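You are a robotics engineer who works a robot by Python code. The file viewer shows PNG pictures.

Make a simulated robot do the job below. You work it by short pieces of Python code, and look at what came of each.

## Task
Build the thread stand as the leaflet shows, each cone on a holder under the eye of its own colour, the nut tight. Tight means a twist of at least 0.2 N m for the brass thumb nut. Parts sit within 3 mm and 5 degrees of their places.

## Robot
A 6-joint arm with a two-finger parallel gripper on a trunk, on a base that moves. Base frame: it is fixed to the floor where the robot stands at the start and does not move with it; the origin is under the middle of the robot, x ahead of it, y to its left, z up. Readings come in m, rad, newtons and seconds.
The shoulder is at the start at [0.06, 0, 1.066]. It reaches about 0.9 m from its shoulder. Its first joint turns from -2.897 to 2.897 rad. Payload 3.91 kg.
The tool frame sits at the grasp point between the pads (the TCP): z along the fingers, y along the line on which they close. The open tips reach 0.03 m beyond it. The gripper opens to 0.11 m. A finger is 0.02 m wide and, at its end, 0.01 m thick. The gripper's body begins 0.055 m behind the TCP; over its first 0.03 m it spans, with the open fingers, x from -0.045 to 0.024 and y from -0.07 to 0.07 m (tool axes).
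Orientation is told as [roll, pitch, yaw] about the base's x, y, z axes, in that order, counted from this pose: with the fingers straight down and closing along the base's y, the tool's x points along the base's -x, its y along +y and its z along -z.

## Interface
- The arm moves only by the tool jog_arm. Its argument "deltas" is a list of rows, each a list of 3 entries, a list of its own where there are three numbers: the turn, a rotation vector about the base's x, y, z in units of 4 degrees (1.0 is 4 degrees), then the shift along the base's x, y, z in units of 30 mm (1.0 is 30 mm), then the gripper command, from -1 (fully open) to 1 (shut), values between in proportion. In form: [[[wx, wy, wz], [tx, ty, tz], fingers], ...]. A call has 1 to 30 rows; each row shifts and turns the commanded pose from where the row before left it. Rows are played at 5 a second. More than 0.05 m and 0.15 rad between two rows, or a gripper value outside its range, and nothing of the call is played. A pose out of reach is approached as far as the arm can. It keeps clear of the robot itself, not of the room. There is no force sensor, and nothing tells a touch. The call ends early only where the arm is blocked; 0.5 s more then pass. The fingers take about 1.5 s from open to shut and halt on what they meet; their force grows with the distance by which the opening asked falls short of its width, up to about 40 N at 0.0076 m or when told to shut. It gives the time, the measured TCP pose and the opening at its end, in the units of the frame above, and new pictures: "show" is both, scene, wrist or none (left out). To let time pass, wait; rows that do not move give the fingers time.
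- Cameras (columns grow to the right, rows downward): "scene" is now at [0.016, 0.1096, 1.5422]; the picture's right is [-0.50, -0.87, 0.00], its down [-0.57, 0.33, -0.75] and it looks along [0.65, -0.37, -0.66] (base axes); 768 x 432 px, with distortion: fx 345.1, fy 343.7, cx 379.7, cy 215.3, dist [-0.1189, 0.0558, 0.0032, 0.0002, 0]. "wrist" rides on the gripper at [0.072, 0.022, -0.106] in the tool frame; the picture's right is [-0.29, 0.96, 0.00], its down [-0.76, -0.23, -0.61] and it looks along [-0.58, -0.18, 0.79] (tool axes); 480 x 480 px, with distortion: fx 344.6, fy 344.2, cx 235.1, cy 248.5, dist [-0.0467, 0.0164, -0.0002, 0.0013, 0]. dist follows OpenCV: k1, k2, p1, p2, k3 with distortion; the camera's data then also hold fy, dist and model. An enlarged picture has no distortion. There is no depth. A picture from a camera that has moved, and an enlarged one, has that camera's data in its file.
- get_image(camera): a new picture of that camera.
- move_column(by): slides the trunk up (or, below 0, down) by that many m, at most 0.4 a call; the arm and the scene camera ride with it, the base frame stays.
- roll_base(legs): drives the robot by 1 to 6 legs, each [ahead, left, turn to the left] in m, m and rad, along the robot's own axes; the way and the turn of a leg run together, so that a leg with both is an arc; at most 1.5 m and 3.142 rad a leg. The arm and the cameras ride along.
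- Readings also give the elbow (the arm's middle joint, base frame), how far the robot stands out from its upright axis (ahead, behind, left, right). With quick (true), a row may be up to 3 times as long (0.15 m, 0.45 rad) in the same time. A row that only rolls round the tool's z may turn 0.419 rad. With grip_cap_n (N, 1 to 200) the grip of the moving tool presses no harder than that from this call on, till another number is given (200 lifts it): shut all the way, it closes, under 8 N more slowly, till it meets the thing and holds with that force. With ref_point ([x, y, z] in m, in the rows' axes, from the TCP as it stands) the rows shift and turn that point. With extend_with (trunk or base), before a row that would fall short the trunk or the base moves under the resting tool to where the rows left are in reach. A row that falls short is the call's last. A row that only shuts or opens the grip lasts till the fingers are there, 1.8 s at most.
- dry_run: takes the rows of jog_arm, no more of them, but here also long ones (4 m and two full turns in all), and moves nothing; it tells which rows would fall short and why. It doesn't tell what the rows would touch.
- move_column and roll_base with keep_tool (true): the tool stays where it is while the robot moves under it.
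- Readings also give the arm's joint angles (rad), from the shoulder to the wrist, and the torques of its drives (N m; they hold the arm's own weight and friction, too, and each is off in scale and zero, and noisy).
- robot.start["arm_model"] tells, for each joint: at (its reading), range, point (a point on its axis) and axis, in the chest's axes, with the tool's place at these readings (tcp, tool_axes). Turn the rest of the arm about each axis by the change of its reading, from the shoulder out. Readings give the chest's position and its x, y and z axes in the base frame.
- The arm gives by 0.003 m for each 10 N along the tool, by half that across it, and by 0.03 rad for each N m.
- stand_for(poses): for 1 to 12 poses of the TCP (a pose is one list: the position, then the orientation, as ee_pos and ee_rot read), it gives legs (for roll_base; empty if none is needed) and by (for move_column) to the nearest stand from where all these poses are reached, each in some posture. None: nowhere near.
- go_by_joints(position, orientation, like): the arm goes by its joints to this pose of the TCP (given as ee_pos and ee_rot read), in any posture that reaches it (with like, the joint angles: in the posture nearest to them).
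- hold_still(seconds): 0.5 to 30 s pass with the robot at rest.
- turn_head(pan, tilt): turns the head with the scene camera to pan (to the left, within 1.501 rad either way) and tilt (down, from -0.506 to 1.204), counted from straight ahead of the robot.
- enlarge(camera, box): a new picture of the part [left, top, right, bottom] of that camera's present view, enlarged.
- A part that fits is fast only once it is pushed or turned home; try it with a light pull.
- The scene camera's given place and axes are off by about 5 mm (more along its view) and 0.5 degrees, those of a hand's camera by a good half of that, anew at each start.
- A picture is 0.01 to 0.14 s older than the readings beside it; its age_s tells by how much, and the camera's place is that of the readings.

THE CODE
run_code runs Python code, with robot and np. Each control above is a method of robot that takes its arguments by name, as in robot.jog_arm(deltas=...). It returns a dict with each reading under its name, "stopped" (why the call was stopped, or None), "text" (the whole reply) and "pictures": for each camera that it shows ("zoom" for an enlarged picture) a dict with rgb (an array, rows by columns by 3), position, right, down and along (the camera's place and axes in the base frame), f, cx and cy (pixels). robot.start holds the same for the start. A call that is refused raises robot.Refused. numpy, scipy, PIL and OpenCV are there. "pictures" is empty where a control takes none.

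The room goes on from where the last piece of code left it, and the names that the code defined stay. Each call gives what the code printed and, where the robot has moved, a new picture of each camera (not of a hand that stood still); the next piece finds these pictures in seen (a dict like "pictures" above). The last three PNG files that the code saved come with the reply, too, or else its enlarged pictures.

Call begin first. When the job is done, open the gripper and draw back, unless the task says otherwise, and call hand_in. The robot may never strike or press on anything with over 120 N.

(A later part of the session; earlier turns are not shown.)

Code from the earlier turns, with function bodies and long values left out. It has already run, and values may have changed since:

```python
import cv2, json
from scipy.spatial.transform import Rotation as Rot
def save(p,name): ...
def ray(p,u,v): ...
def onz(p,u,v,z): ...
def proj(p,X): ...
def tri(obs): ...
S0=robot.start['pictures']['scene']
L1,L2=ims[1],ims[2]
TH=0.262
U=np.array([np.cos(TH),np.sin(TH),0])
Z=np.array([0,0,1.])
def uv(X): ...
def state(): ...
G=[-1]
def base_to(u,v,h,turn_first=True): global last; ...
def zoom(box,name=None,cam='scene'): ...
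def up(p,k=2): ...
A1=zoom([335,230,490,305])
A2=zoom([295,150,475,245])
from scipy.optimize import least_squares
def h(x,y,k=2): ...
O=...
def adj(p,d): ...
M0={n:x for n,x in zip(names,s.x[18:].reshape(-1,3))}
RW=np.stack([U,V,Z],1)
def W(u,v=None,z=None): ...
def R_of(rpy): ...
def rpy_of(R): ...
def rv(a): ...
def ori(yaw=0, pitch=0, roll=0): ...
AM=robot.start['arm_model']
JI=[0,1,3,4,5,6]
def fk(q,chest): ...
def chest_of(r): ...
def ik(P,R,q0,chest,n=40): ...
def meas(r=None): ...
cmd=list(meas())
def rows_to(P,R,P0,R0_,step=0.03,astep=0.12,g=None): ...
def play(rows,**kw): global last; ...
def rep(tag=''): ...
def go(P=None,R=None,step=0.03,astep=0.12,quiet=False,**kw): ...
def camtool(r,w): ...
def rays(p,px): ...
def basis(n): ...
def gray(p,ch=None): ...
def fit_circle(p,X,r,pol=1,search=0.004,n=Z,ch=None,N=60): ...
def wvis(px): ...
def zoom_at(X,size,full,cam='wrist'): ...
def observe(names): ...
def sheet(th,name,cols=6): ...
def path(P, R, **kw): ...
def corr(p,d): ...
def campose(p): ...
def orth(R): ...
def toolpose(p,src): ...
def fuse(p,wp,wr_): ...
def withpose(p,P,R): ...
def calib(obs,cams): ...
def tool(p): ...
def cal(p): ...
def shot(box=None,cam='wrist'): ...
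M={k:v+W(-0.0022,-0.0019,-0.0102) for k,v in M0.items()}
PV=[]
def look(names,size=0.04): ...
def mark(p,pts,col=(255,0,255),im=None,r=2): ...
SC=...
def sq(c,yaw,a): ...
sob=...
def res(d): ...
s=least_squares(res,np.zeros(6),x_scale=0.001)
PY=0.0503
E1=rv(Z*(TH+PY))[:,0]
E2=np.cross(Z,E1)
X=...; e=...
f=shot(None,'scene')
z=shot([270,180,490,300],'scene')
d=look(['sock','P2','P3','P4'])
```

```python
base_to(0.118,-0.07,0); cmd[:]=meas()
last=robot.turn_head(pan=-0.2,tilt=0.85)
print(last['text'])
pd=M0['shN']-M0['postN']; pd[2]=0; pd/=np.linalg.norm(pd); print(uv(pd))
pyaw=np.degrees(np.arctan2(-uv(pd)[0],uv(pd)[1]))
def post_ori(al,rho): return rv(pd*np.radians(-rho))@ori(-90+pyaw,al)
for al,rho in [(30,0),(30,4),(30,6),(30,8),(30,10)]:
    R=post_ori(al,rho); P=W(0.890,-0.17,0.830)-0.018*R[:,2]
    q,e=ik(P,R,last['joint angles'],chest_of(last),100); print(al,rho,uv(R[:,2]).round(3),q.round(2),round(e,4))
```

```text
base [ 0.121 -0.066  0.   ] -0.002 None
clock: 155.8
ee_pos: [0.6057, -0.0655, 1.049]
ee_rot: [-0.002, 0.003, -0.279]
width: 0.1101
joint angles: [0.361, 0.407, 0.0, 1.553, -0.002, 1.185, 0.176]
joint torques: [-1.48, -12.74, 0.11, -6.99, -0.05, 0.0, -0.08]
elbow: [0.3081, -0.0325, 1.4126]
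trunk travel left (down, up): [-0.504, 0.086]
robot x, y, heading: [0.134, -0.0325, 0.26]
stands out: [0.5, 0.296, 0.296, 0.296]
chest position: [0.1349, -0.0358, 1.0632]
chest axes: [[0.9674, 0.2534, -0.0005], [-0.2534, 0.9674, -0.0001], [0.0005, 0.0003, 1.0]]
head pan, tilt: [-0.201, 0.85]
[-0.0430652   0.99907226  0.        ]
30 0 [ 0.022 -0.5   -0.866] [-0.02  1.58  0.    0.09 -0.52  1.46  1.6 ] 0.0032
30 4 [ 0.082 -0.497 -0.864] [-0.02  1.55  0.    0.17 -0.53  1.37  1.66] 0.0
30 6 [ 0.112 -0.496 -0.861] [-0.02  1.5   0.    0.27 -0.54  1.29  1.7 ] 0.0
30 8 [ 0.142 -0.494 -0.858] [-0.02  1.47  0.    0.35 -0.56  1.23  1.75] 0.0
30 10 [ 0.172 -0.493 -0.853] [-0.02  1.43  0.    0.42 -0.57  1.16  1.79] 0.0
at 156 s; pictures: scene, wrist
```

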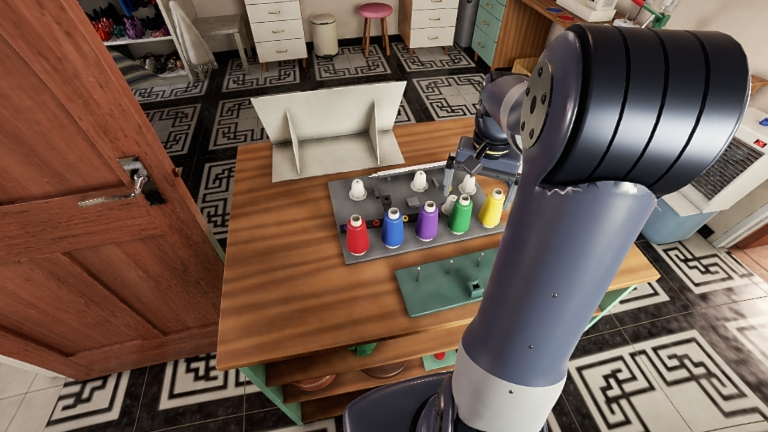

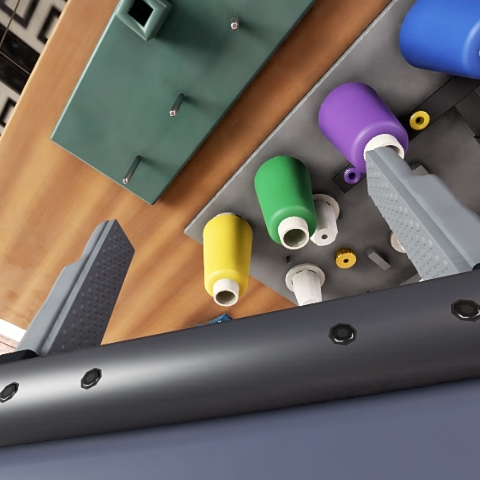

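```python
ZT=0.804; ZTR=0.811; ZP=0.816
def boxpts(lo,hi,st=0.008):
    g=[np.linspace(l,h_,max(2,int(np.ceil((h_-l)/st))+1)) for l,h_ in zip(lo,hi)]
    P=np.stack(np.meshgrid(*g,indexing='ij'),-1); m=np.ones(P.shape[:3],bool); m[1:-1,1:-1,1:-1]=False
    return P[m]
def hand(w):
    d={}
    f=np.vstack([boxpts([-.01,w/2,0.0],[.01,w/2+.011,.03],0.005),boxpts([-.011,w/2,-.04],[.011,w/2+.018,0.008],0.006),boxpts([-.014,w/2-.003,-.056],[.014,w/2+.02,-.036])])
    d['fing']=np.vstack([f,f*[1,-1,1]])
    d['body']=boxpts([-.045,-.07,-.115],[.024,.07,-.055])
    d['cam']=np.vstack([boxpts([.058,.004,-.135],[.098,.044,-.095]),boxpts([.03,0,-.14],[.07,.03,-.115])])
    return d
def sd_cyl(P,c,z0,z1,r0,r1=None):
    r1=r0 if r1 is None else r1
    t=np.clip((P[:,2]-z0)/(z1-z0),0,1); dr=np.linalg.norm(P[:,:2]-c[:2],axis=1)-(r0+(r1-r0)*t); dz=np.maximum(z0-P[:,2],P[:,2]-z1)
    return np.where((dr>0)&(dz>0),np.hypot(dr,dz),np.maximum(dr,dz))
def sd_box(P,c,Rb,hs):
    d=np.abs((P-c)@Rb)-hs; return np.linalg.norm(np.maximum(d,0),axis=1)+np.minimum(d.max(1),0)
def cone_sd(c): return lambda P,c=np.array(c): np.minimum(sd_cyl(P,c,c[2]-0.115,c[2]-0.015,0.031,0.0205),sd_cyl(P,c,c[2]-0.02,c[2],0.012))
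def hold_sd(c): return lambda P,c=np.array(c): np.minimum(sd_cyl(P,c,c[2]-0.05,c[2],0.019,0.013),sd_cyl(P,c,c[2]-0.05,c[2]-0.046,0.025))
def box_sd(c,Rb,hs): return lambda P,c=np.array(c),Rb=Rb,hs=np.array(hs): sd_box(P,c,Rb,hs)
RP=rv(Z*(TH+PY)); RT=rv(Z*(TH+0.043))
OB={'table':box_sd(W(0.78,-0.19,0.4),RW,[0.378,0.54,ZT-0.4]),'tray':box_sd(W(0.77,-0.157,0.80),RT,[0.15,0.22,ZTR-0.80]),
    'plate':box_sd(W(0.507,-0.218,0.80),RP,[0.064,0.16,ZP-0.80]),'sock':box_sd(M['sock']*[1,1,0]+[0,0,0.83],RP,[0.015,0.015,0.015]),
    'leaf':box_sd(W(1.11,0,0.92),RW,[0.045,0.245,0.12]),'cloth':box_sd(W(0.86,-0.56,0.81),RW,[0.13,0.1,0.03])}
for v in(-0.12,0.15): OB['rib%.2f'%v]=box_sd(W(1.05,v,0.87),RW@rv([0,0.59,0]),[0.045,0.008,0.12])
for n in('P1','P2','P3','P4'): OB[n]=lambda P,c=M[n]: sd_cyl(P,c,ZP,c[2],0.003)
for n in('Cr','Cb','Cp','Cg','Cy'): OB[n]=cone_sd(M[n])
for n in('H1','H2','H3','H4'): OB[n]=hold_sd(M[n])
OB['nut']=lambda P,c=M['nut']: sd_cyl(P,c,ZTR,c[2],0.0125)
OB['postL']=box_sd(W(0.891,-0.192,0.830),RT,[0.007,0.14,0.007])
OB['bar']=box_sd((M['Ey']+M['Er'])/2-Z*0.005,RW,[0.012,0.133,0.009]); OB['hub']=box_sd(M['hub']-Z*0.015-U*0.01,RW,[0.03,0.013,0.02])
HELD=[None]
def clearance(P,R,q,w,skip=(),chest=None):
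    chest=chest or chest_of(last); _,_,pts,_=fk(q,chest); sh,el,wc=pts[1],pts[2],pts[4]
    parts={k:(P+v@R.T,0) for k,v in hand(w).items()}
    parts['wrist']=(P+np.linspace(-.155,-.205,6)[:,None]*R[:,2],0.052); parts['wrist2']=(P+np.linspace(-.115,-.155,6)[:,None]*R[:,2],0.046)
    parts['wj']=(wc[None],0.068); parts['fore']=(np.linspace(wc,el,25),0.058); parts['elbow']=(el[None],0.09); parts['upper']=(np.linspace(el,sh,25),0.065)
    if HELD[0] is not None: parts['held']=(P+HELD[0]@R.T,0)
    out=[]
    for k,(pp,r) in parts.items():
        for n,f in OB.items():
            if n in skip or (k,n) in skip: continue
            out.append((float(f(pp).min()-r),k,n))
    return sorted(out)
def check(way,w=None,skip=(),q0=None,start=None,chest=None,top=3,verbose=True):
    w=last['width'] if w is None else w; q=np.array(last['joint angles'] if q0 is None else q0); P0,R0_=start or cmd; chest=chest or chest_of(last); worst=1
    rg=np.array(AM['range'])
    for P,R in way:
        wv=Rot.from_matrix(R@R0_.T).as_rotvec(); n=max(1,int(np.linalg.norm(P-P0)/0.015),int(np.linalg.norm(wv)/0.1)); best={};emax=0;lim=9;dq=0;sing=9
        for t in np.arange(1,n+1)/n:
            Pi,Ri=P0+(P-P0)*t,rv(wv*t)@R0_; q2,e=ik(Pi,Ri,q,chest); dq=max(dq,np.abs(q2-q).max()); q=q2; emax=max(emax,e)
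            lim=min(lim,np.minimum(q-rg[:,0],rg[:,1]-q)[JI].min()); sing=min(sing,abs(q[5]))
            for d,k,nn in clearance(Pi,Ri,q,w,skip,chest)[:8]: best[(k,nn)]=min(best.get((k,nn),9),d)
        b=sorted(best.items(),key=lambda x:x[1])[:top]; worst=min(worst,b[0][1],-1 if (emax>0.002 or lim<0) else 1)
        if verbose: print(uv(P).round(3),'q',q[JI].round(2),'ikerr %.4f lim %.2f dq %.2f sing %.2f'%(emax,lim,dq,sing),[(k[0]+'/'+k[1],round(d*1e3)) for k,d in b])
        P0,R0_=P,R
    check.q=q
    return worst
way=[(W(0.72,-0.25,1.02),ori(0,20)),(W(0.81,-0.29,0.95),ori(0,20)),(W(0.81,-0.10,0.95),ori(0,20)),(W(0.88,-0.10,0.94),post_ori(0,20)),(W(0.88,-0.27,0.94),post_ori(0,25))]
check(way)
```

```text
[ 0.72 -0.25  1.02] q [ 0.36  0.67  1.29  0.16  0.86 -0.45] ikerr 0.0000 lim 0.86 dq 0.08 sing 0.86 [('fing/Cy', 72), ('fing/Cp', 76), ('fing/Cg', 77)]
[ 0.81 -0.29  0.95] q [ 0.37  1.01  0.89  0.16  0.92 -0.45] ikerr 0.0000 lim 0.85 dq 0.06 sing 0.86 [('fing/H3', 58), ('fing/H2', 64), ('fing/Cy', 79)]
[ 0.81 -0.1   0.95] q [ 0.05  0.91  1.1   0.03  0.79 -0.07] ikerr 0.0000 lim 0.89 dq 0.04 sing 0.79 [('fing/H3', 58), ('fing/H1', 60), ('fing/H2', 60)]
[ 0.88 -0.1   0.94] q [0.05 1.12 0.72 0.04 0.96 1.46] ikerr 0.0000 lim 0.69 dq 0.10 sing 0.80 [('fing/hub', 49), ('fing/H2', 54), ('fing/H1', 60)]
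[ 0.88 -0.27  0.94] q [0.32 1.18 0.62 0.19 0.94 1.13] ikerr 0.0000 lim 0.58 dq 0.03 sing 0.92 [('fing/H2', 27), ('fing/H3', 55), ('fing/hub', 56)]
at 156 s; pictures: none, as the robot has not moved
```

```python
M['pb']=(M['postF']+M['postN'])/2; M['ps']=(M['shF']+M['shN'])/2; M['pm']=W(0.890,-0.17,0.837)
PV=[]
for i,(P,R) in enumerate(way):
    go(P,R,quiet=(i<4))
    if i: PV.append(look(['pb','ps','H2','H3','H1'],0.06)); print(list(PV[-1]))
L=[(i,n) for i,d in enumerate(PV) for n in d if n in('pb','ps')]; print(L)
sheet([mark(PV[i][n],M[n]) for i,n in L],'a.png',3)
```

```text
['pb', 'H2', 'H3']
['ps', 'H2', 'H1']
['ps', 'H1']
 tcp [ 0.8791 -0.271   0.9408] err mm [-0.9 -1.   0.8] rot err mrad [-3.  3.  3.] w 0.1101 q [0.316, 1.173, 0.0, 0.627, 0.185, 0.942, 1.124] tq [-2.2, -24.96, -0.42, -7.69, 0.03, -0.6, -0.06] chest z 1.0645
['pb', 'H2']
[(0, 'pb'), (1, 'ps'), (2, 'ps'), (3, 'pb')]
at 166 s; pictures: scene, wrist, a.png
```

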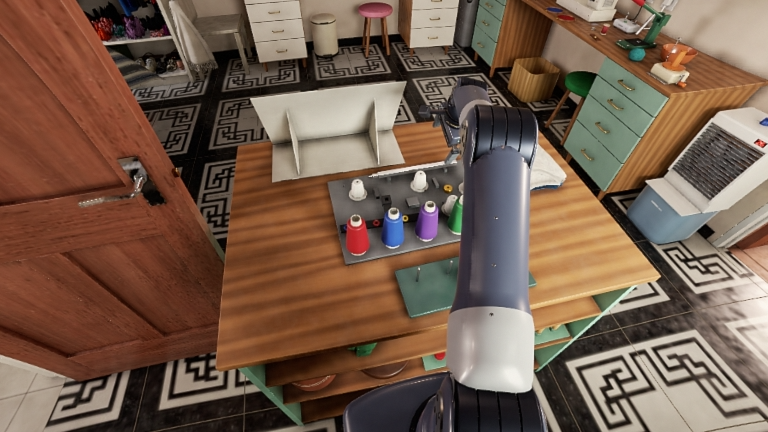

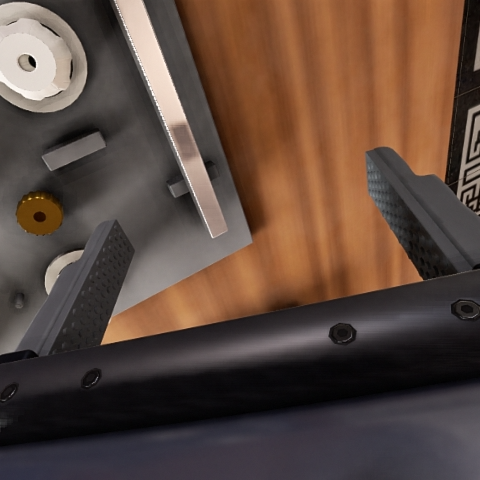

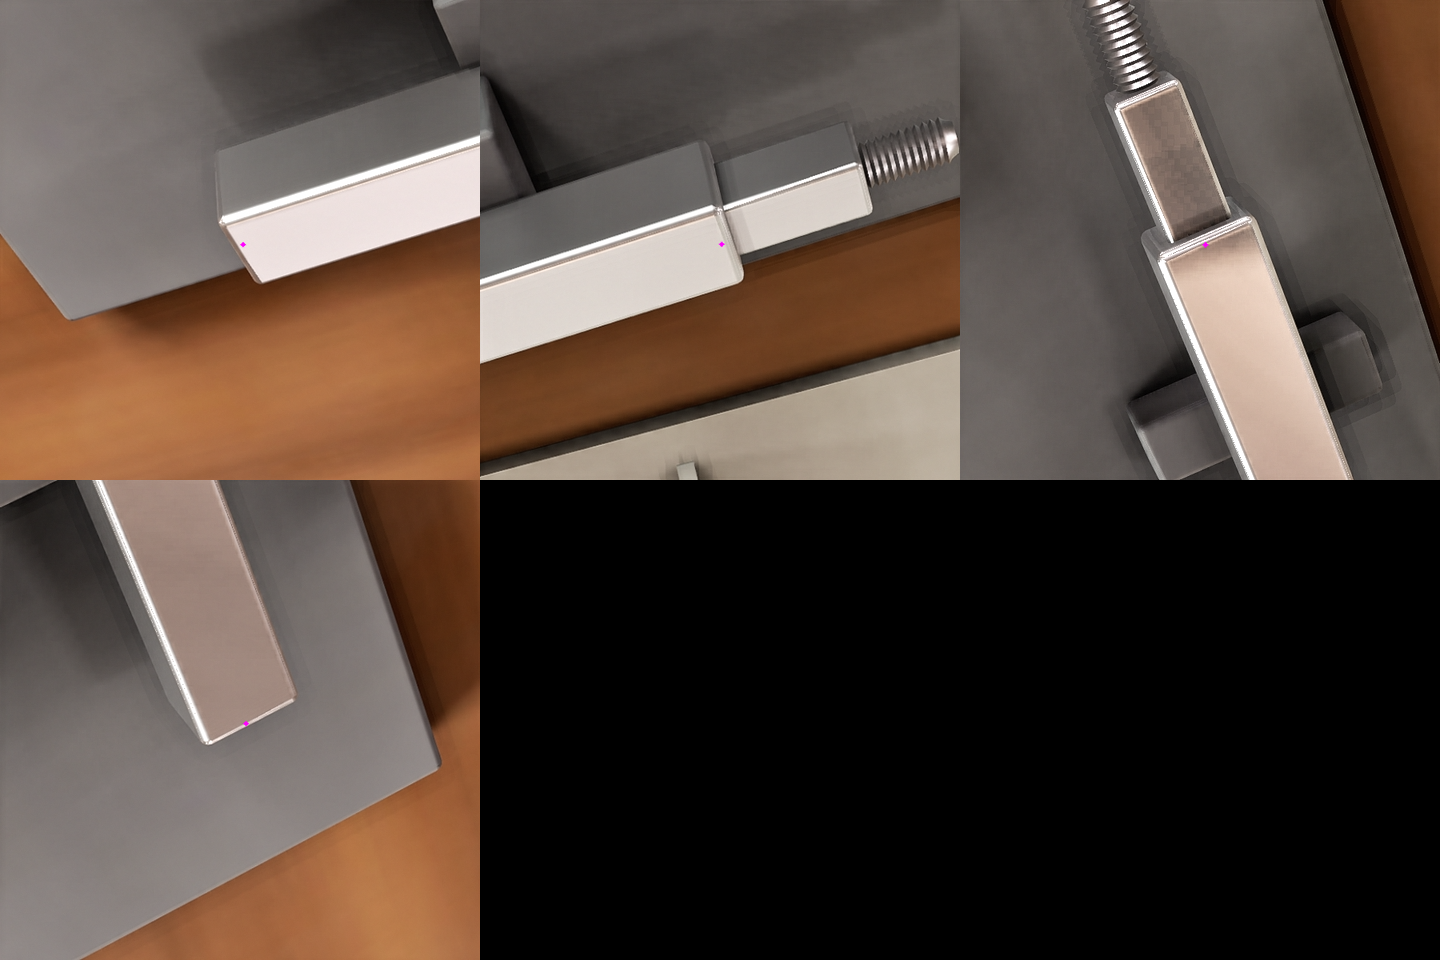

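```python
T={}
for n,ob in {'bN':[(PV[0]['pb'],222,222),(PV[3]['pb'],205,264)],'bF':[(PV[0]['pb'],260,284),(PV[3]['pb'],296,219)],
  'sN':[(PV[1]['ps'],240,207),(PV[2]['ps'],200,261)],'sF':[(PV[1]['ps'],264,282),(PV[2]['ps'],294,217)],
  'gN':[(PV[1]['ps'],381,163),(PV[2]['ps'],155,104)],'gF':[(PV[1]['ps'],392,212),(PV[2]['ps'],218,78)]}.items():
    T[n],e=tri(ob); print(n,uv(T[n]).round(4),e)
print('stud',uv(onz(PV[1]['ps'],478,136,0.830)).round(4))
for n in('H1','H2','H3'):
    ob=[]
    for d in PV:
        if n in d:
            f=fit_circle(d[n],M[n],0.0034,search=0.003)
            if f: ob.append((d[n],*f['px'])); print(n,round(f['r']*1e3,2),f['inl'],uv(f['C']).round(4))
    if len(ob)>1: X,e=tri(ob); print(n,uv(X).round(4),e,uv(M[n]).round(4))
```

```text
bN [ 0.8905 -0.3312  0.8367] [0.0004, 0.0004]
bF [ 0.9033 -0.3306  0.8369] [0.0004, 0.0004]
sN [ 0.8792 -0.0828  0.8375] [0.0004, 0.0004]
sF [ 0.8925 -0.0819  0.8377] [0.0002, 0.0002]
gN [ 0.881  -0.0646  0.8347] [0.0001, 0.0001]
gF [ 0.8893 -0.0642  0.8348] [0.0001, 0.0001]
stud [ 0.8854 -0.0518  0.83  ]
H1 3.32 0.9666666666666667 [ 0.8374 -0.0134  0.8617]
H1 3.35 0.9666666666666667 [ 0.838  -0.0135  0.8617]
H1 [ 0.8379 -0.0133  0.8612] [0.0002, 0.0002] [ 0.8373 -0.0139  0.8617]
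H2 3.37 0.9333333333333333 [ 0.8372 -0.1966  0.8594]
H2 3.38 0.9333333333333333 [ 0.8384 -0.1971  0.8594]
H2 3.38 0.9166666666666666 [ 0.8361 -0.1966  0.8594]
H2 [ 0.8367 -0.1966  0.8605] [0.0005, 0.0008, 0.0005] [ 0.8362 -0.1956  0.8594]
H3 3.35 0.9833333333333333 [ 0.795  -0.3328  0.8607]
at 166 s; pictures: none, as the robot has not moved
```

```python
pb=(T['bN']+T['bF'])/2; ps=(T['sN']+T['sF'])/2; pb[2]=ps[2]=0.8302
pd=(ps-pb)/np.linalg.norm(ps-pb); pyaw=np.degrees(np.arctan2(-uv(pd)[0],uv(pd)[1]))
def grip(w=None,g=None,cap=None,n=1):
    G[0]=float(np.clip(1-w/0.055,-1,1)) if g is None else g
    kw={} if cap is None else dict(grip_cap_n=cap)
    play([[[0,0,0],[0,0,0],G[0]]]*n,**kw); return last['width']
def now():
    return shot()['tool']
def perr(P=None,R=None,ref=None):
    p,Rm=now(); P=cmd[0] if P is None else P; R=cmd[1] if R is None else R
    e=P-p if ref is None else (P+R@ref)-(p+Rm@ref)
    return e,Rot.from_matrix(R@Rm.T).as_rotvec()
def nudge(dP,dw=np.zeros(3),**kw):
    return play([[list(map(float,np.array(dw)/np.radians(4))),list(map(float,np.array(dP)/0.03)),G[0]]],**kw)
def fine(tol=0.0004,atol=0.003,n=4,ref=None,gain=0.9,verbose=True):
    for i in range(n+1):
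        e,w=perr(ref=ref)
        if (np.linalg.norm(e)<tol and np.linalg.norm(w)<atol) or i==n: break
        if np.linalg.norm(w)<atol: w=w*0
        d=e if ref is None else e-np.cross(w,cmd[1]@ref)
        nudge(d*gain,w*gain)
    if verbose: print('fine',i,'left mm',(uv(e)*1e3).round(2),'mrad',(uv(w)*1e3).round(1))
    return e,w
RHO=6; Rg=post_ori(30,RHO); gp=pb+0.16*pd; Pg=gp-0.019*Rg[:,2]
upd=rv(pd*np.radians(-RHO))@Z
OB['postL']=box_sd(pb+0.14*pd,rv(Z*(TH+np.radians(pyaw))),[0.007,0.14,0.007]); OB['H2']=hold_sd(W(0.8367,-0.1966,0.861))
way=[(Pg+0.08*upd,Rg),(Pg+0.035*upd,Rg),(Pg,Rg)]
if check(way,w=0.03,top=5)>0:
    grip(0.03); go(*way[0]); go(*way[1],step=0.015); fine()
    z=zoom_at(gp,0.12,shot(None,'scene'),'scene'); save(up(z),'a.png')
```

```text
[ 0.879 -0.162  0.926] q [-0.02  1.33  0.39 -0.54  1.34  1.67] ikerr 0.0000 lim 0.36 dq 0.13 sing 0.94 [('fing/H2', 35), ('fing/postL', 58), ('fing/tray', 82), ('fing/table', 89), ('fing/H3', 93)]
[ 0.884 -0.162  0.881] q [-0.02  1.41  0.35 -0.54  1.3   1.7 ] ikerr 0.0000 lim 0.32 dq 0.03 sing 1.30 [('fing/H2', 13), ('fing/postL', 16), ('fing/tray', 37), ('fing/table', 44), ('cam/H1', 62)]
[ 0.888 -0.162  0.847] q [-0.02  1.49  0.3  -0.55  1.28  1.71] ikerr 0.0000 lim 0.26 dq 0.04 sing 1.28 [('fing/tray', 2), ('fing/postL', 7), ('fing/H2', 9), ('fing/table', 9), ('cam/H1', 39)]
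 tcp [ 0.878  -0.1615  0.9287] err mm [-1.3  0.5  2.6] rot err mrad [-2. -2. -2.] w 0.0297 q [-0.021, 1.311, 0.0, 0.412, -0.538, 1.33, 1.679] tq [-2.5, -24.69, -0.3, -7.86, -0.81, -0.11, -0.09] chest z 1.063
 tcp [ 0.8822 -0.1594  0.8832] err mm [-1.8  2.4  1.8] rot err mrad [-2. -0. -3.] w 0.0297 q [-0.024, 1.4, 0.0, 0.367, -0.545, 1.297, 1.705] tq [-1.85, -26.12, -0.11, -7.36, -0.67, -0.18, -0.13] chest z 1.063
fine 4 left mm [-1.   -0.14 -1.44] mrad [-1.8  3.6 -0.7]
at 173 s; pictures: scene, wrist, a.png
```

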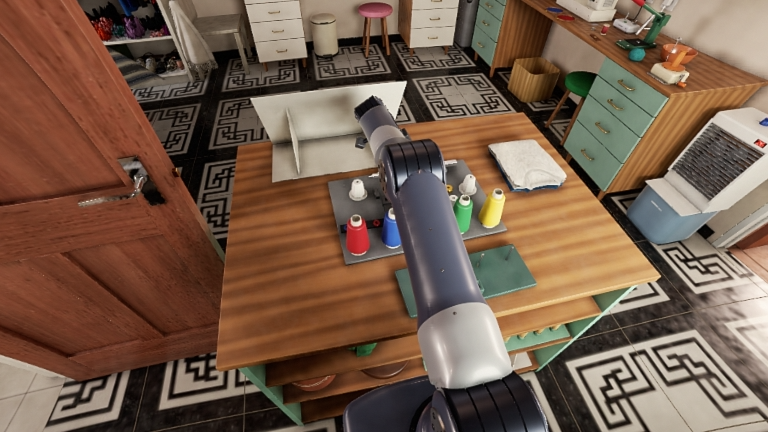

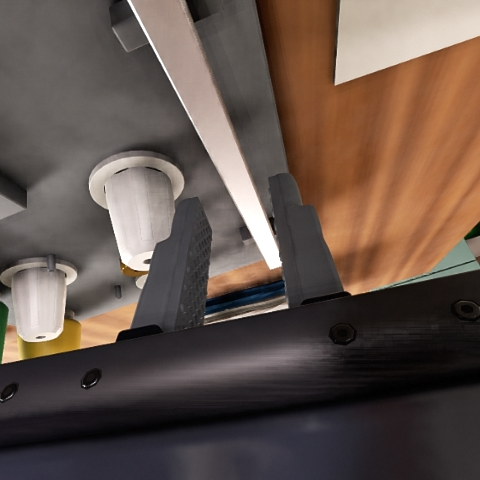

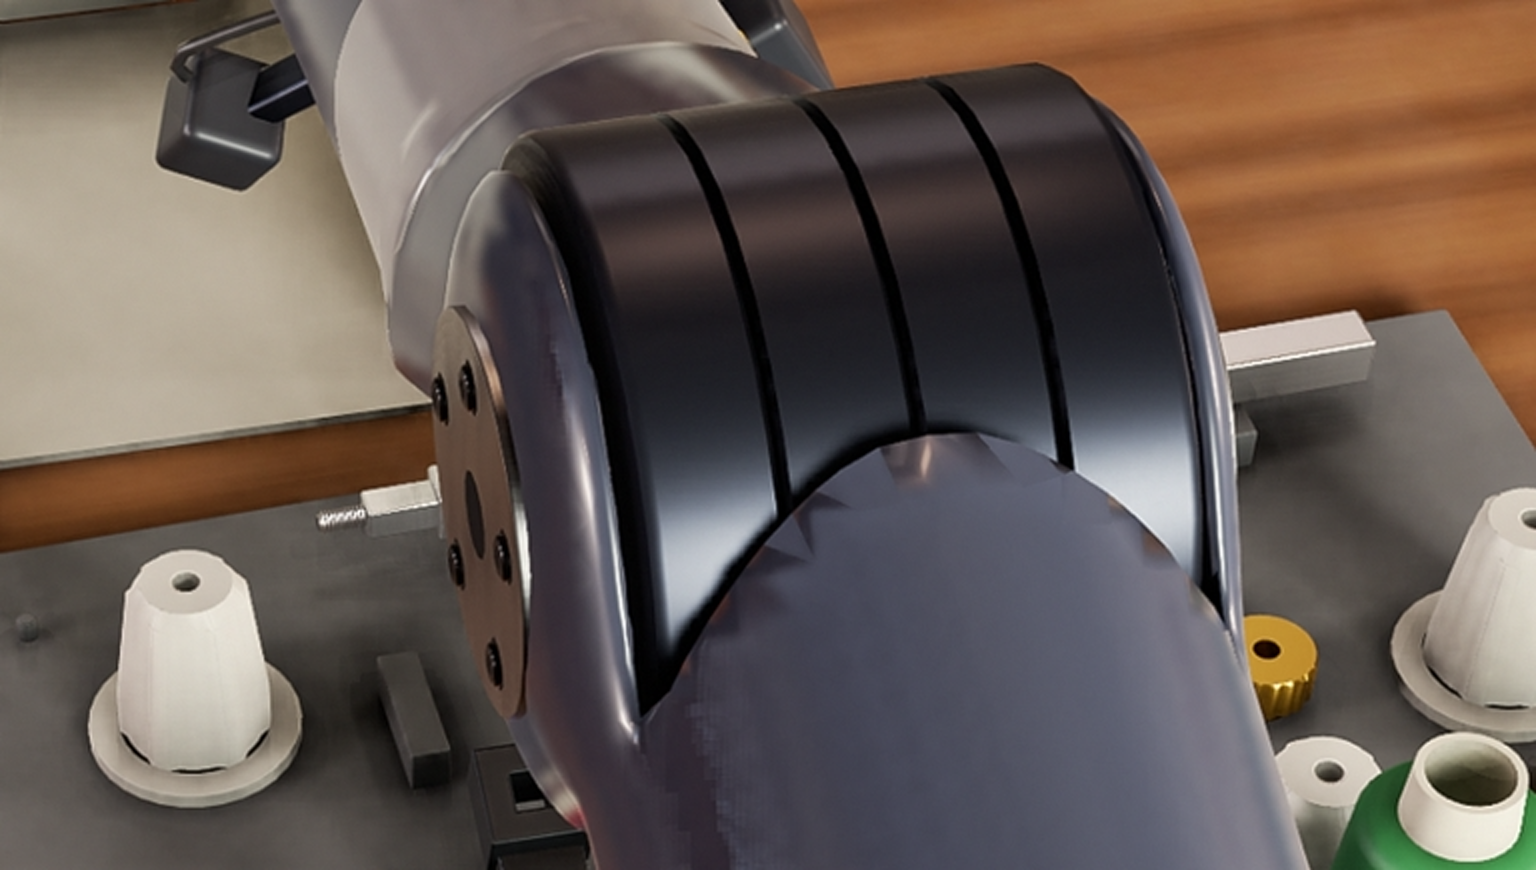

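```python
def lines(p,segs,im=None,col=(255,0,255),k=1):
    im=(up(p,k) if k>1 else p['rgb'].copy()) if im is None else im
    for a,b in segs:
        X=np.linspace(a,b,12); ok=((X-p['position'])@p['along'])>0.02
        if ok.sum()<2: continue
        q=(proj(p,X[ok])+.5)*k-.5; q=q[np.abs(q).max(1)<5000]
        if len(q)>1: cv2.polylines(im,[np.round(q*16).astype(np.int32)],False,col,1,cv2.LINE_AA,4)
    return im
def boxsegs(c,Rb,hs):
    S=[];sg=[(i,j) for i in(-1,1) for j in(-1,1)]
    for ax in range(3):
        for i,j in sg:
            a=np.insert([i,j],ax,-1)*np.array(hs);b=np.insert([i,j],ax,1)*np.array(hs); S.append((c+Rb@a,c+Rb@b))
    return S
def fingsegs(p,w):
    P,R=p['tool']; return sum([boxsegs(P+R@np.array([0,s*(w/2+0.005),0.015]),R,[0.01,0.005,0.015]) for s in(1,-1)],[])
z=shot([130,120,350,340])
im=lines(z,fingsegs(z,last['width']),k=2); im=lines(z,boxsegs(pb+0.125*pd,rv(Z*(TH+np.radians(pyaw))),[.007,.125,.007]),im,(0,255,0),2)
save(im,'a.png')
```

```text
at 173 s; pictures: a.png
```

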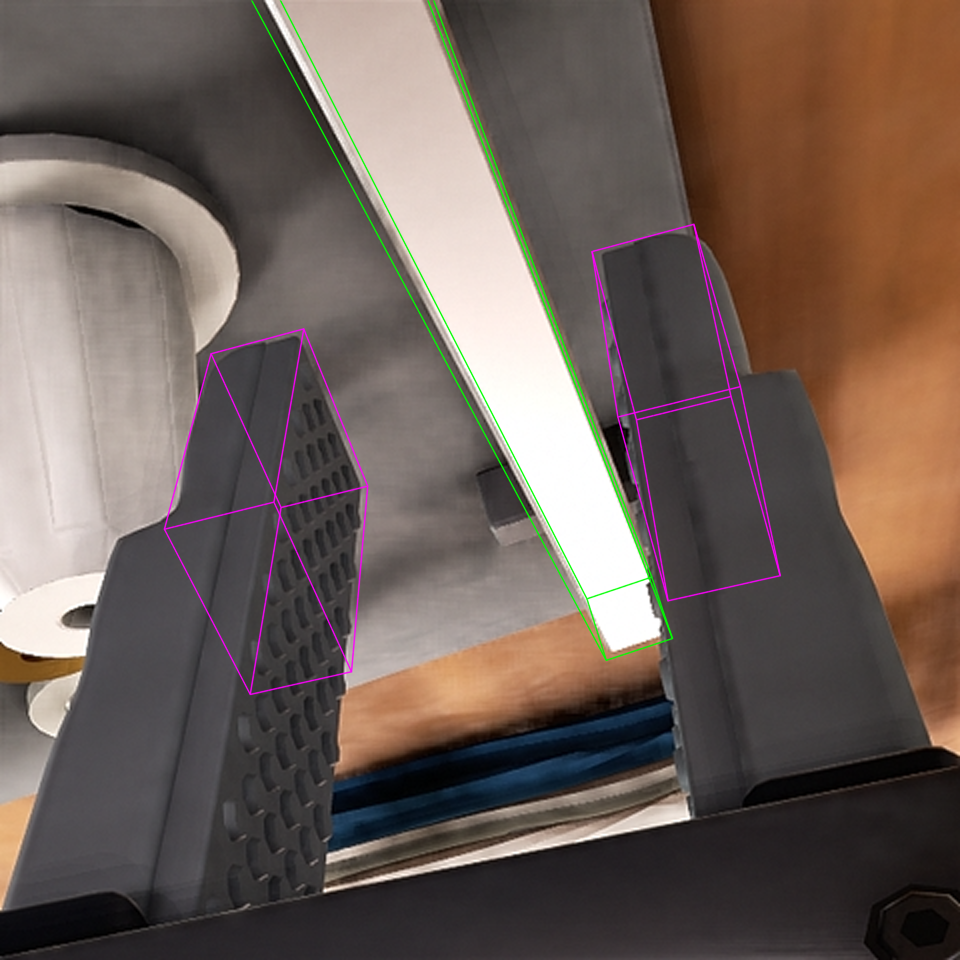

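```python
Pg=gp-0.020*Rg[:,2]
go(Pg+0.006*upd,step=0.008); e,w=perr(); print((uv(e)*1e3).round(2),(uv(w)*1e3).round(1))
nudge(e*0.8); go(Pg,step=0.003); e,w=perr(); print((uv(e)*1e3).round(2),(uv(w)*1e3).round(1))
z0=shot([130,120,350,340])
print(grip(g=1,cap=15)); print(grip(g=1,cap=200,n=3)); rep()
z=shot([130,120,350,340])
save(np.hstack([up(z0),up(z)]),'a.png')
```

```text
tcp [ 0.8886 -0.1619  0.8551] err mm [ 1.7 -0.7  1.7] rot err mrad [ 2. -3.  0.] w 0.0297 q [-0.021, 1.475, 0.0, 0.298, -0.543, 1.286, 1.703] tq [-1.63, -26.27, -0.14, -7.05, -0.68, -0.19, -0.12] chest z 1.063
[-1.17 -0.25 -1.18] [-1.8  2.4 -1.8]
 tcp [ 0.8886 -0.1605  0.8474] err mm [ 1.1  0.6 -0. ] rot err mrad [ 2. -3.  0.] w 0.0297 q [-0.019, 1.484, 0.0, 0.3, -0.545, 1.278, 1.709] tq [-1.87, -25.58, 0.42, -7.34, -0.71, -0.22, -0.08] chest z 1.063
[-0.45  0.26  0.02] [-0.8  2.8 -0.8]
0.0134
0.0129
 tcp [ 0.8884 -0.1605  0.8474] err mm [ 0.8  0.7 -0. ] rot err mrad [-1.  2. -0.] w 0.0129 q [-0.021, 1.489, 0.0, 0.291, -0.546, 1.285, 1.707] tq [-2.0, -26.24, -0.14, -7.75, -0.7, -0.09, -0.06] chest z 1.063
at 178 s; pictures: scene, wrist, a.png
```

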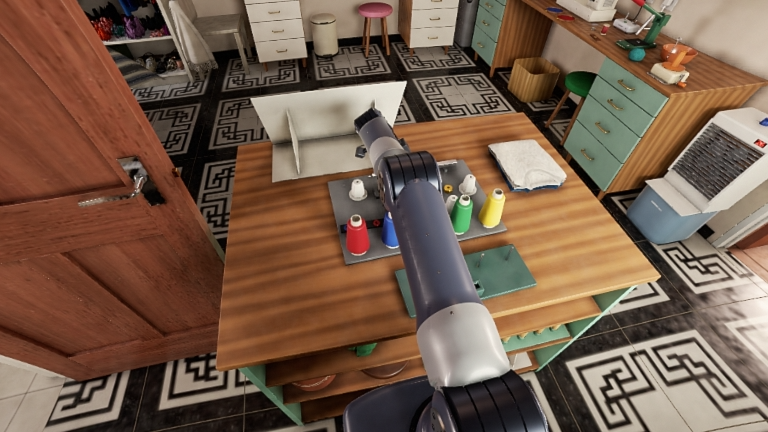

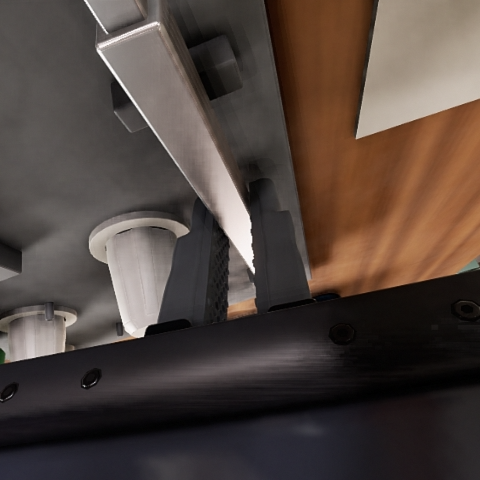

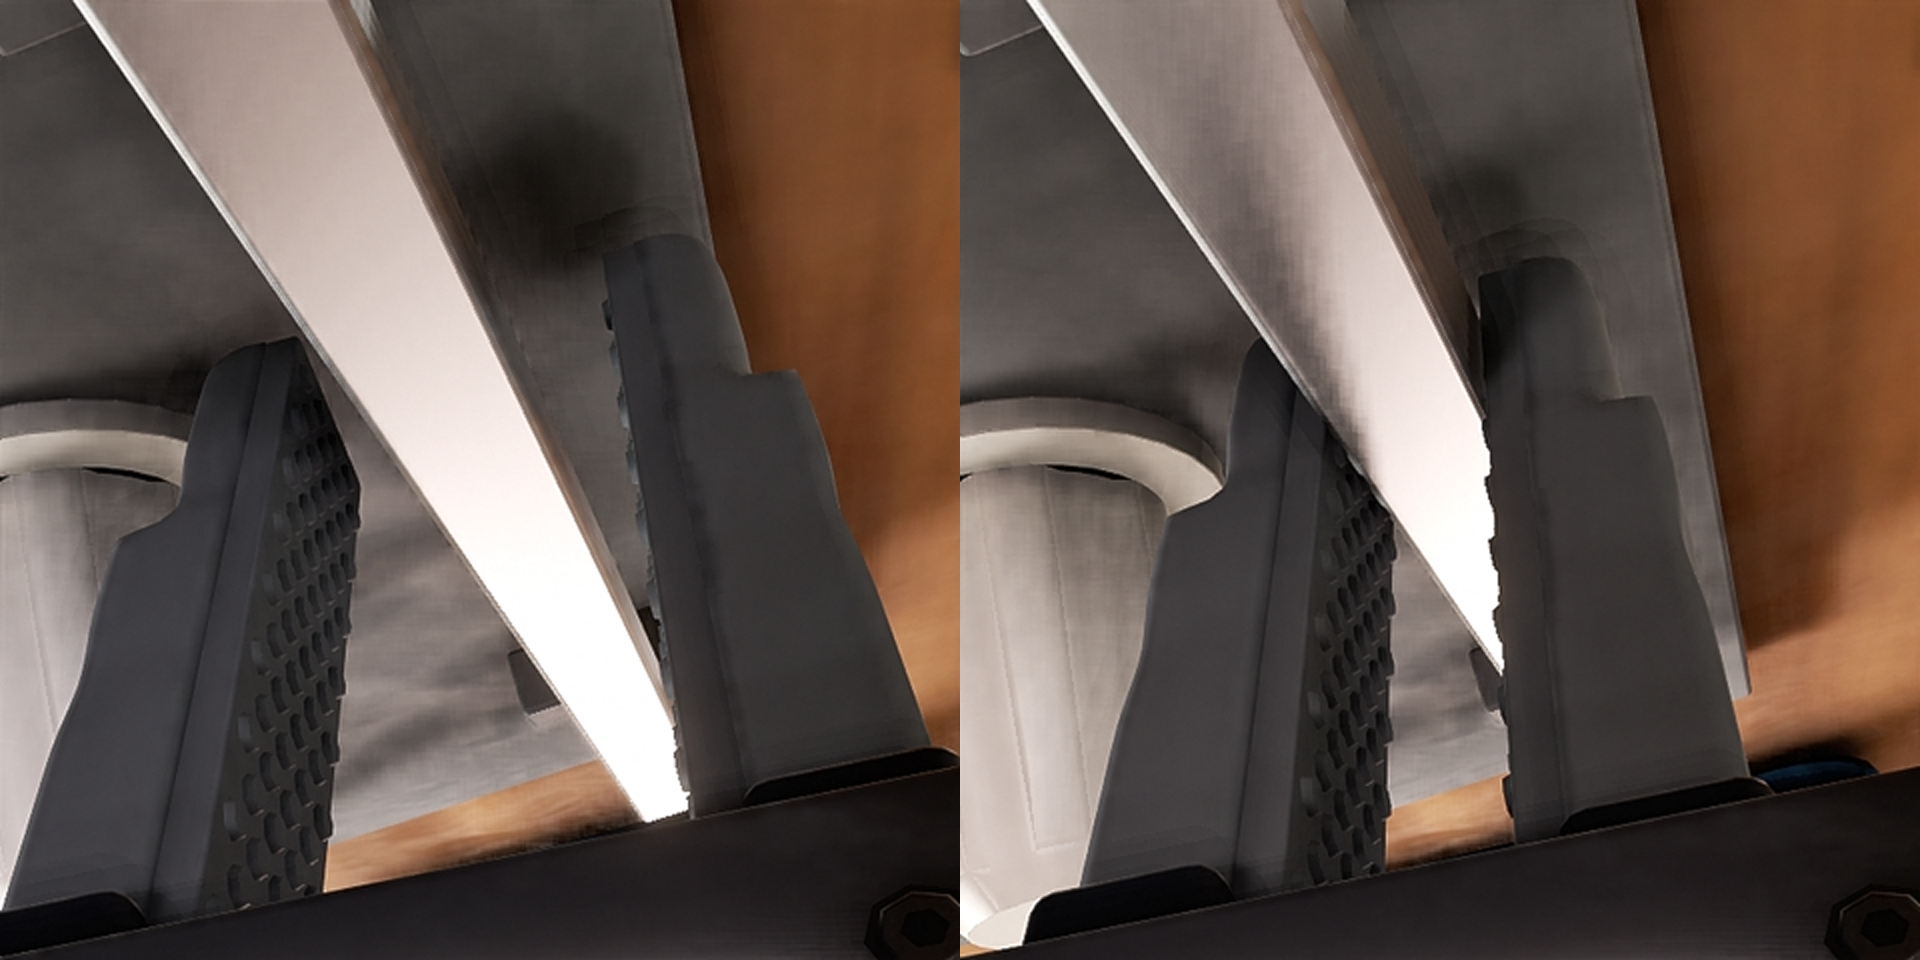

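```python
W0p=shot()
go(Pg+0.015*upd,step=0.005); go(Pg+0.07*upd,step=0.015)
W1p=shot()
# post in the tool frame (model): origin at bottom end, axes x(across, in pad plane), y(closing), z(along)
Rpost=np.stack([np.cross(Rg[:,1],pd),Rg[:,1],pd],1)
PT=[Rg.T@(pb-Pg),Rg.T@Rpost]
def postsegs(P,R,PT=None):
    PT=PT or globals()['PT']; o=P+R@PT[0]; A=R@PT[1]
    return boxsegs(o+0.125*A[:,2],A,[.007,.007,.125])+boxsegs(o+0.259*A[:,2],A,[.0047,.0047,.009])
save(np.hstack([lines(w,postsegs(*w['tool']),k=2) for w in (W0p,W1p)]),'a.png')
```

```text
tcp [ 0.8858 -0.1627  0.8621] err mm [-0.2 -1.5 -0.2] rot err mrad [-1.  2. -0.] w 0.0129 q [-0.019, 1.452, 0.0, 0.321, -0.545, 1.288, 1.703] tq [-1.7, -25.27, -0.36, -8.28, -0.67, 0.0, -0.09] chest z 1.0631
 tcp [ 0.8792 -0.1623  0.9173] err mm [-1.1 -0.8  0.3] rot err mrad [-1.  2. -0.] w 0.0129 q [-0.019, 1.339, 0.0, 0.389, -0.538, 1.33, 1.677] tq [-2.04, -24.97, -0.14, -8.14, -0.74, -0.06, -0.14] chest z 1.063
at 180 s; pictures: scene, wrist, a.png
```

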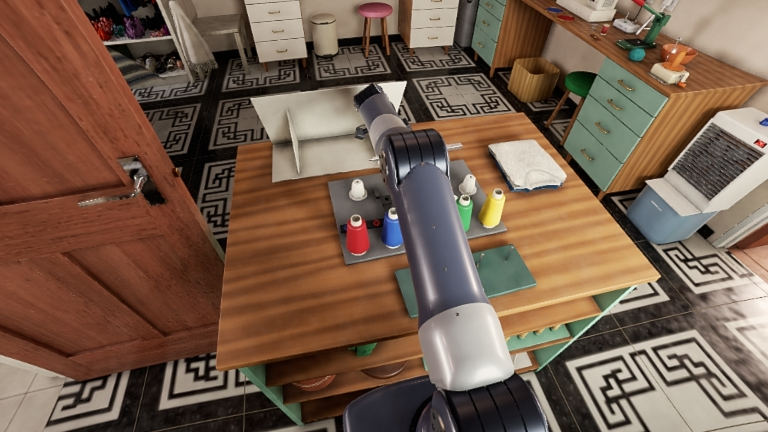

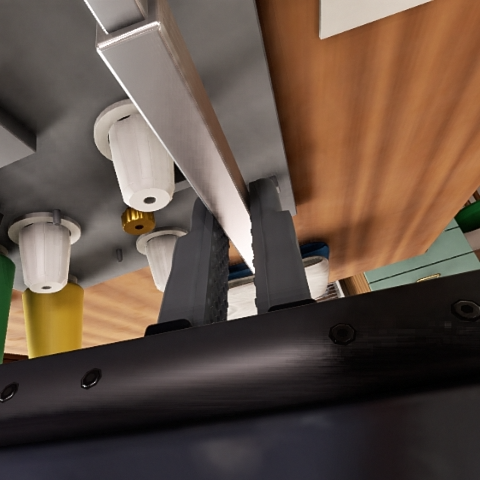

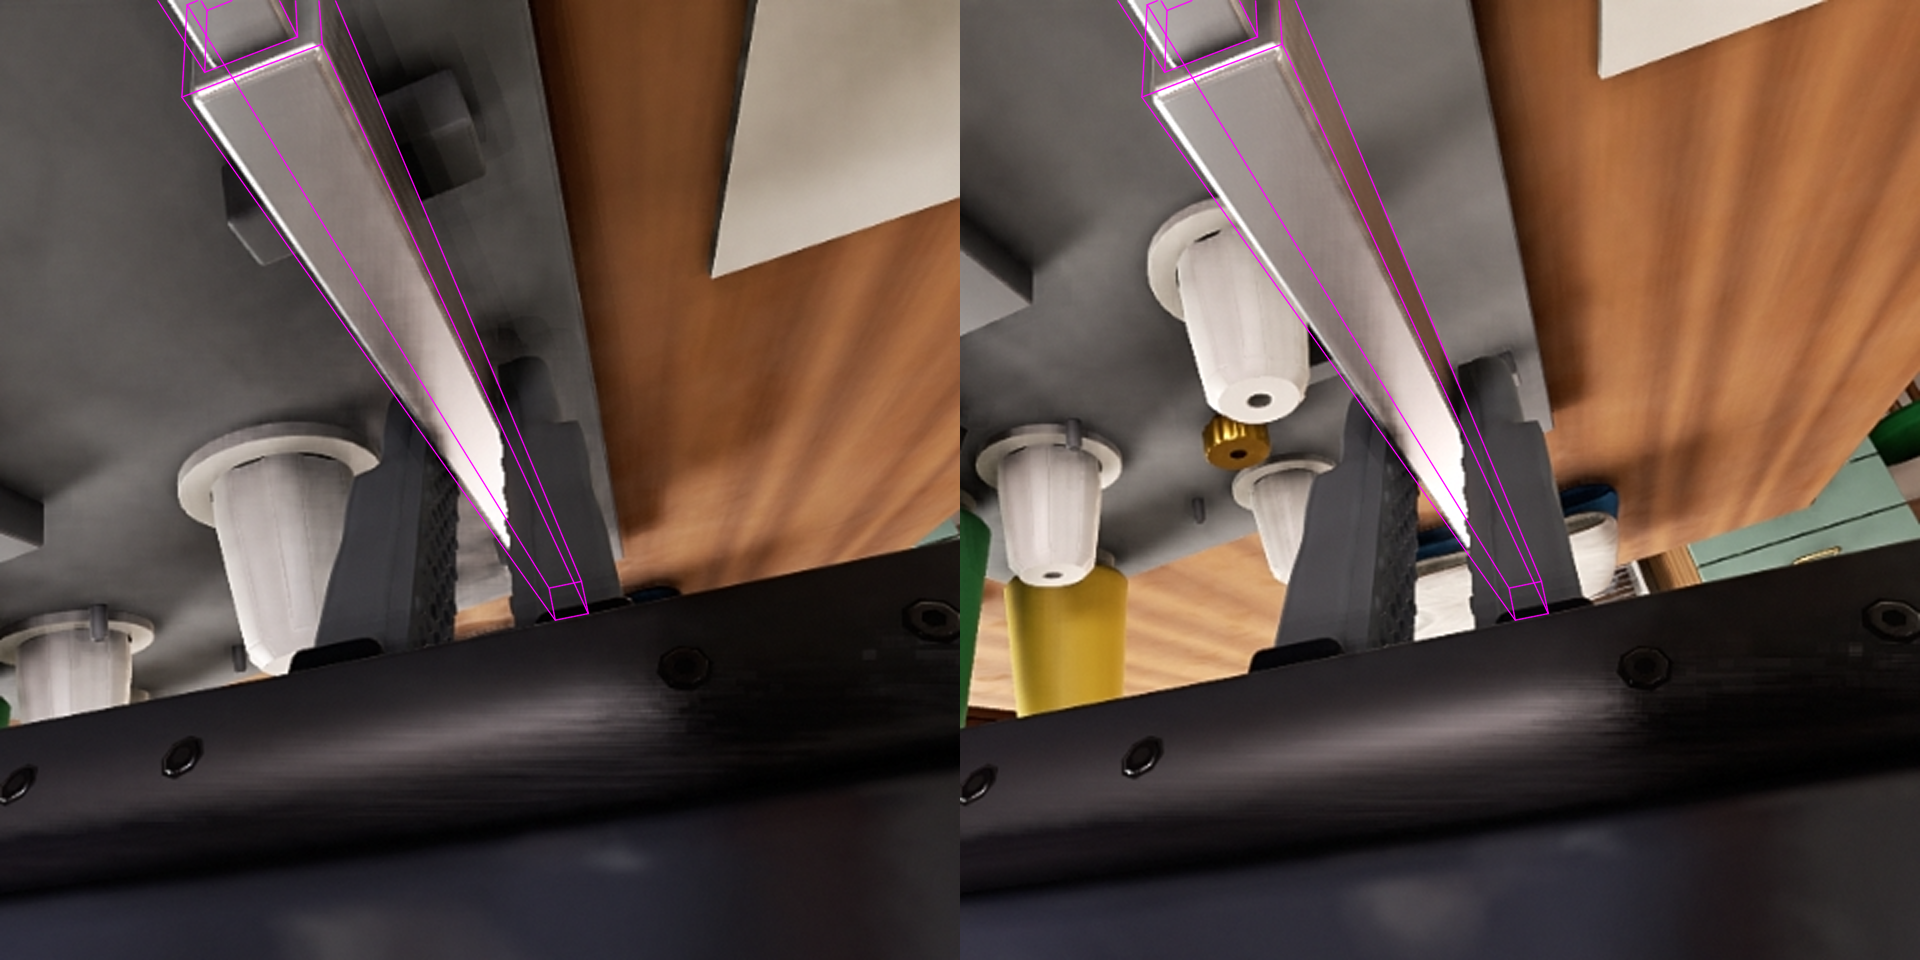

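```python
OB.pop('postL',None)
HELD[0]=PT[0]+boxpts([-.007,-.007,0],[.007,.007,0.281],0.01)@PT[1].T
def post_pose(bottom,A=None):
    A=np.stack([np.cross(E1,Z),E1,Z],1) if A is None else A
    R=A@PT[1].T; return np.array(bottom)-R@PT[0],R
def chest_at(u,v,z=1.064,hd=0): return W(u,v,z),rv(Z*(TH+hd))
w1=[(W(0.80,-0.16,1.02),Rg),(W(0.62,-0.14,1.06),post_ori(30,0))]
check(w1); q1=check.q
for bu,bv in[(0.07,-0.25),(0.05,-0.30)]:
    ch=chest_at(bu,bv); st=(W(0.62-0.121+bu,-0.14+0.069+bv,1.06),post_ori(30,0))
    Pi,Ri=post_pose(M['sock']+0.10*Z)
    check([(st[0]+0.06*Z,st[1]),(Pi,Ri),(Pi-0.09*Z,Ri),(Pi-0.128*Z,Ri)],q0=q1,start=st,chest=ch,skip=[('held','sock'),('held','plate')])
```

```text
[ 0.8  -0.16  1.02] q [-0.03  0.93  0.87 -0.55  1.27  1.72] ikerr 0.0000 lim 0.44 dq 0.09 sing 1.26 [('fing/H2', 42), ('held/H2', 47), ('held/H1', 53)]
[ 0.62 -0.14  1.06] q [-0.08  0.47  1.51 -0.56  1.23  1.81] ikerr 0.0000 lim 0.75 dq 0.07 sing 1.22 [('fing/Cp', 87), ('held/Cg', 95), ('held/Cb', 95)]
[ 0.569 -0.321  1.12 ] q [-0.07  0.41  1.41 -0.54  1.37  1.72] ikerr 0.0000 lim 0.64 dq 0.04 sing 1.26 [('fing/Cy', 137), ('held/Cg', 147), ('held/Cy', 147)]
[ 0.471 -0.237  1.113] q [0.44 0.39 1.71 0.88 1.67 0.87] ikerr 0.0000 lim 0.34 dq 0.11 sing 1.36 [('held/P3', 82), ('held/P4', 88), ('held/P2', 94)]
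[ 0.471 -0.237  1.023] q [0.44 0.57 1.79 0.87 1.5  0.67] ikerr 0.0000 lim 0.37 dq 0.03 sing 1.50 [('held/table', 49), ('held/P3', 59), ('held/P2', 59)]
[ 0.471 -0.237  0.985] q [0.44 0.66 1.8  0.88 1.43 0.59] ikerr 0.0000 lim 0.54 dq 0.05 sing 1.43 [('held/table', 11), ('held/P3', 59), ('held/P2', 59)]
[ 0.549 -0.371  1.12 ] q [-0.07  0.41  1.41 -0.54  1.37  1.72] ikerr 0.0000 lim 0.64 dq 0.04 sing 1.26 [('fing/Cy', 151), ('held/Cg', 159), ('held/Cy', 159)]
[ 0.471 -0.237  1.113] q [0.3  0.4  1.71 0.95 1.57 0.94] ikerr 0.0000 lim 0.43 dq 0.11 sing 1.36 [('held/P3', 84), ('held/P4', 87), ('held/P2', 94)]
[ 0.471 -0.237  1.023] q [0.3  0.57 1.79 0.97 1.42 0.73] ikerr 0.0000 lim 0.46 dq 0.04 sing 1.42 [('held/table', 49), ('held/P3', 59), ('held/P2', 59)]
[ 0.471 -0.237  0.985] q [0.3  0.67 1.8  0.98 1.36 0.64] ikerr 0.0000 lim 0.61 dq 0.05 sing 1.36 [('held/table', 11), ('held/P3', 59), ('held/P2', 59)]
at 180 s; pictures: none, as the robot has not moved
```

```python
for P,R in w1: go(P,R,step=0.02,quiet=True)
base_to(0.06,-0.27,0); cmd[:]=meas()
last=robot.turn_head(pan=-0.05,tilt=0.85)
Pi,Ri=post_pose(M['sock']+0.10*Z)
way=[(cmd[0]+0.06*Z,cmd[1]),(Pi,Ri)]
if check(way)>0.03:
    for P,R in way: go(P,R,step=0.02,astep=0.07)
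```

```text
base [ 0.056 -0.274  0.   ] -0.014 None
[ 0.557 -0.349  1.122] q [-0.08  0.41  1.41 -0.54  1.37  1.71] ikerr 0.0000 lim 0.64 dq 0.04 sing 1.26 [('fing/Cy', 144), ('held/Cg', 155), ('held/Cy', 155)]
[ 0.471 -0.237  1.113] q [0.36 0.4  1.71 0.92 1.62 0.91] ikerr 0.0000 lim 0.39 dq 0.11 sing 1.36 [('held/P3', 83), ('held/P4', 88), ('held/P2', 94)]
 tcp [ 0.5574 -0.3493  1.1208] err mm [ 0.7 -0.7 -0.7] rot err mrad [0. 0. 0.] w 0.0129 q [-0.079, 0.41, 0.0, 1.407, -0.536, 1.37, 1.716] tq [-1.33, -13.55, -0.29, -7.79, -0.8, 0.0, -0.09] chest z 1.0638
 tcp [ 0.4698 -0.2365  1.1134] err mm [-0.9  0.5  0.2] rot err mrad [-0. -4. -4.] w 0.0129 q [0.356, 0.394, 0.0, 1.71, 0.918, 1.613, 0.908] tq [-2.58, -11.69, -0.16, -6.1, 0.85, 0.6, -0.03] chest z 1.0647
at 195 s; pictures: scene, wrist
```

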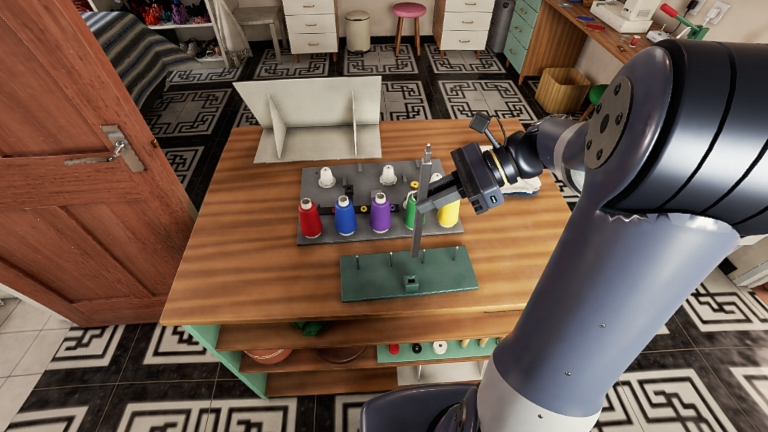

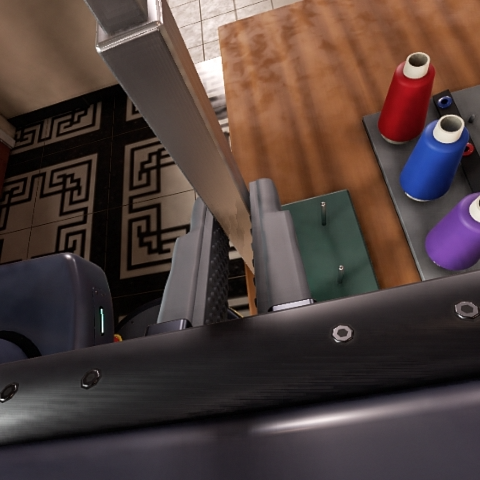

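```python
Pa,_=post_pose(M['sock']+0.03*Z-0.06*E1-0.07*E2)
print(check([(Pa+0.07*Z,Ri),(Pa,Ri)]))
go(Pa+0.07*Z,Ri,quiet=True); go(Pa,Ri,step=0.02)
full=shot(); save(mark(full,[M[n] for n in('sock','P1','P2','P3','P4')]),'b.png')
d={n:zoom_at(M[n],0.04,full) for n in('sock','P1','P2')}
sheet([mark(d[n],M[n]) for n in d],'a.png',3)
```

```text
[ 0.414 -0.31   1.113] q [0.6  0.36 1.76 0.77 1.76 0.76] ikerr 0.0000 lim 0.24 dq 0.04 sing 1.64 [('held/P3', 96), ('held/sock', 98), ('held/P2', 104)]
[ 0.414 -0.31   1.043] q [0.6  0.5  1.83 0.76 1.61 0.61] ikerr 0.0000 lim 0.28 dq 0.04 sing 1.61 [('held/plate', 63), ('held/sock', 67), ('held/table', 69)]
0.06298001066379956
 tcp [ 0.4142 -0.3088  1.0408] err mm [ 0.   1.1 -2.4] rot err mrad [ 1. -1.  1.] w 0.0129 q [0.592, 0.503, 0.0, 1.834, 0.761, 1.6, 0.609] tq [-2.0, -12.75, -0.08, -4.27, 0.58, 0.77, -0.06] chest z 1.0647
at 197 s; pictures: scene, wrist, b.png, a.png
```

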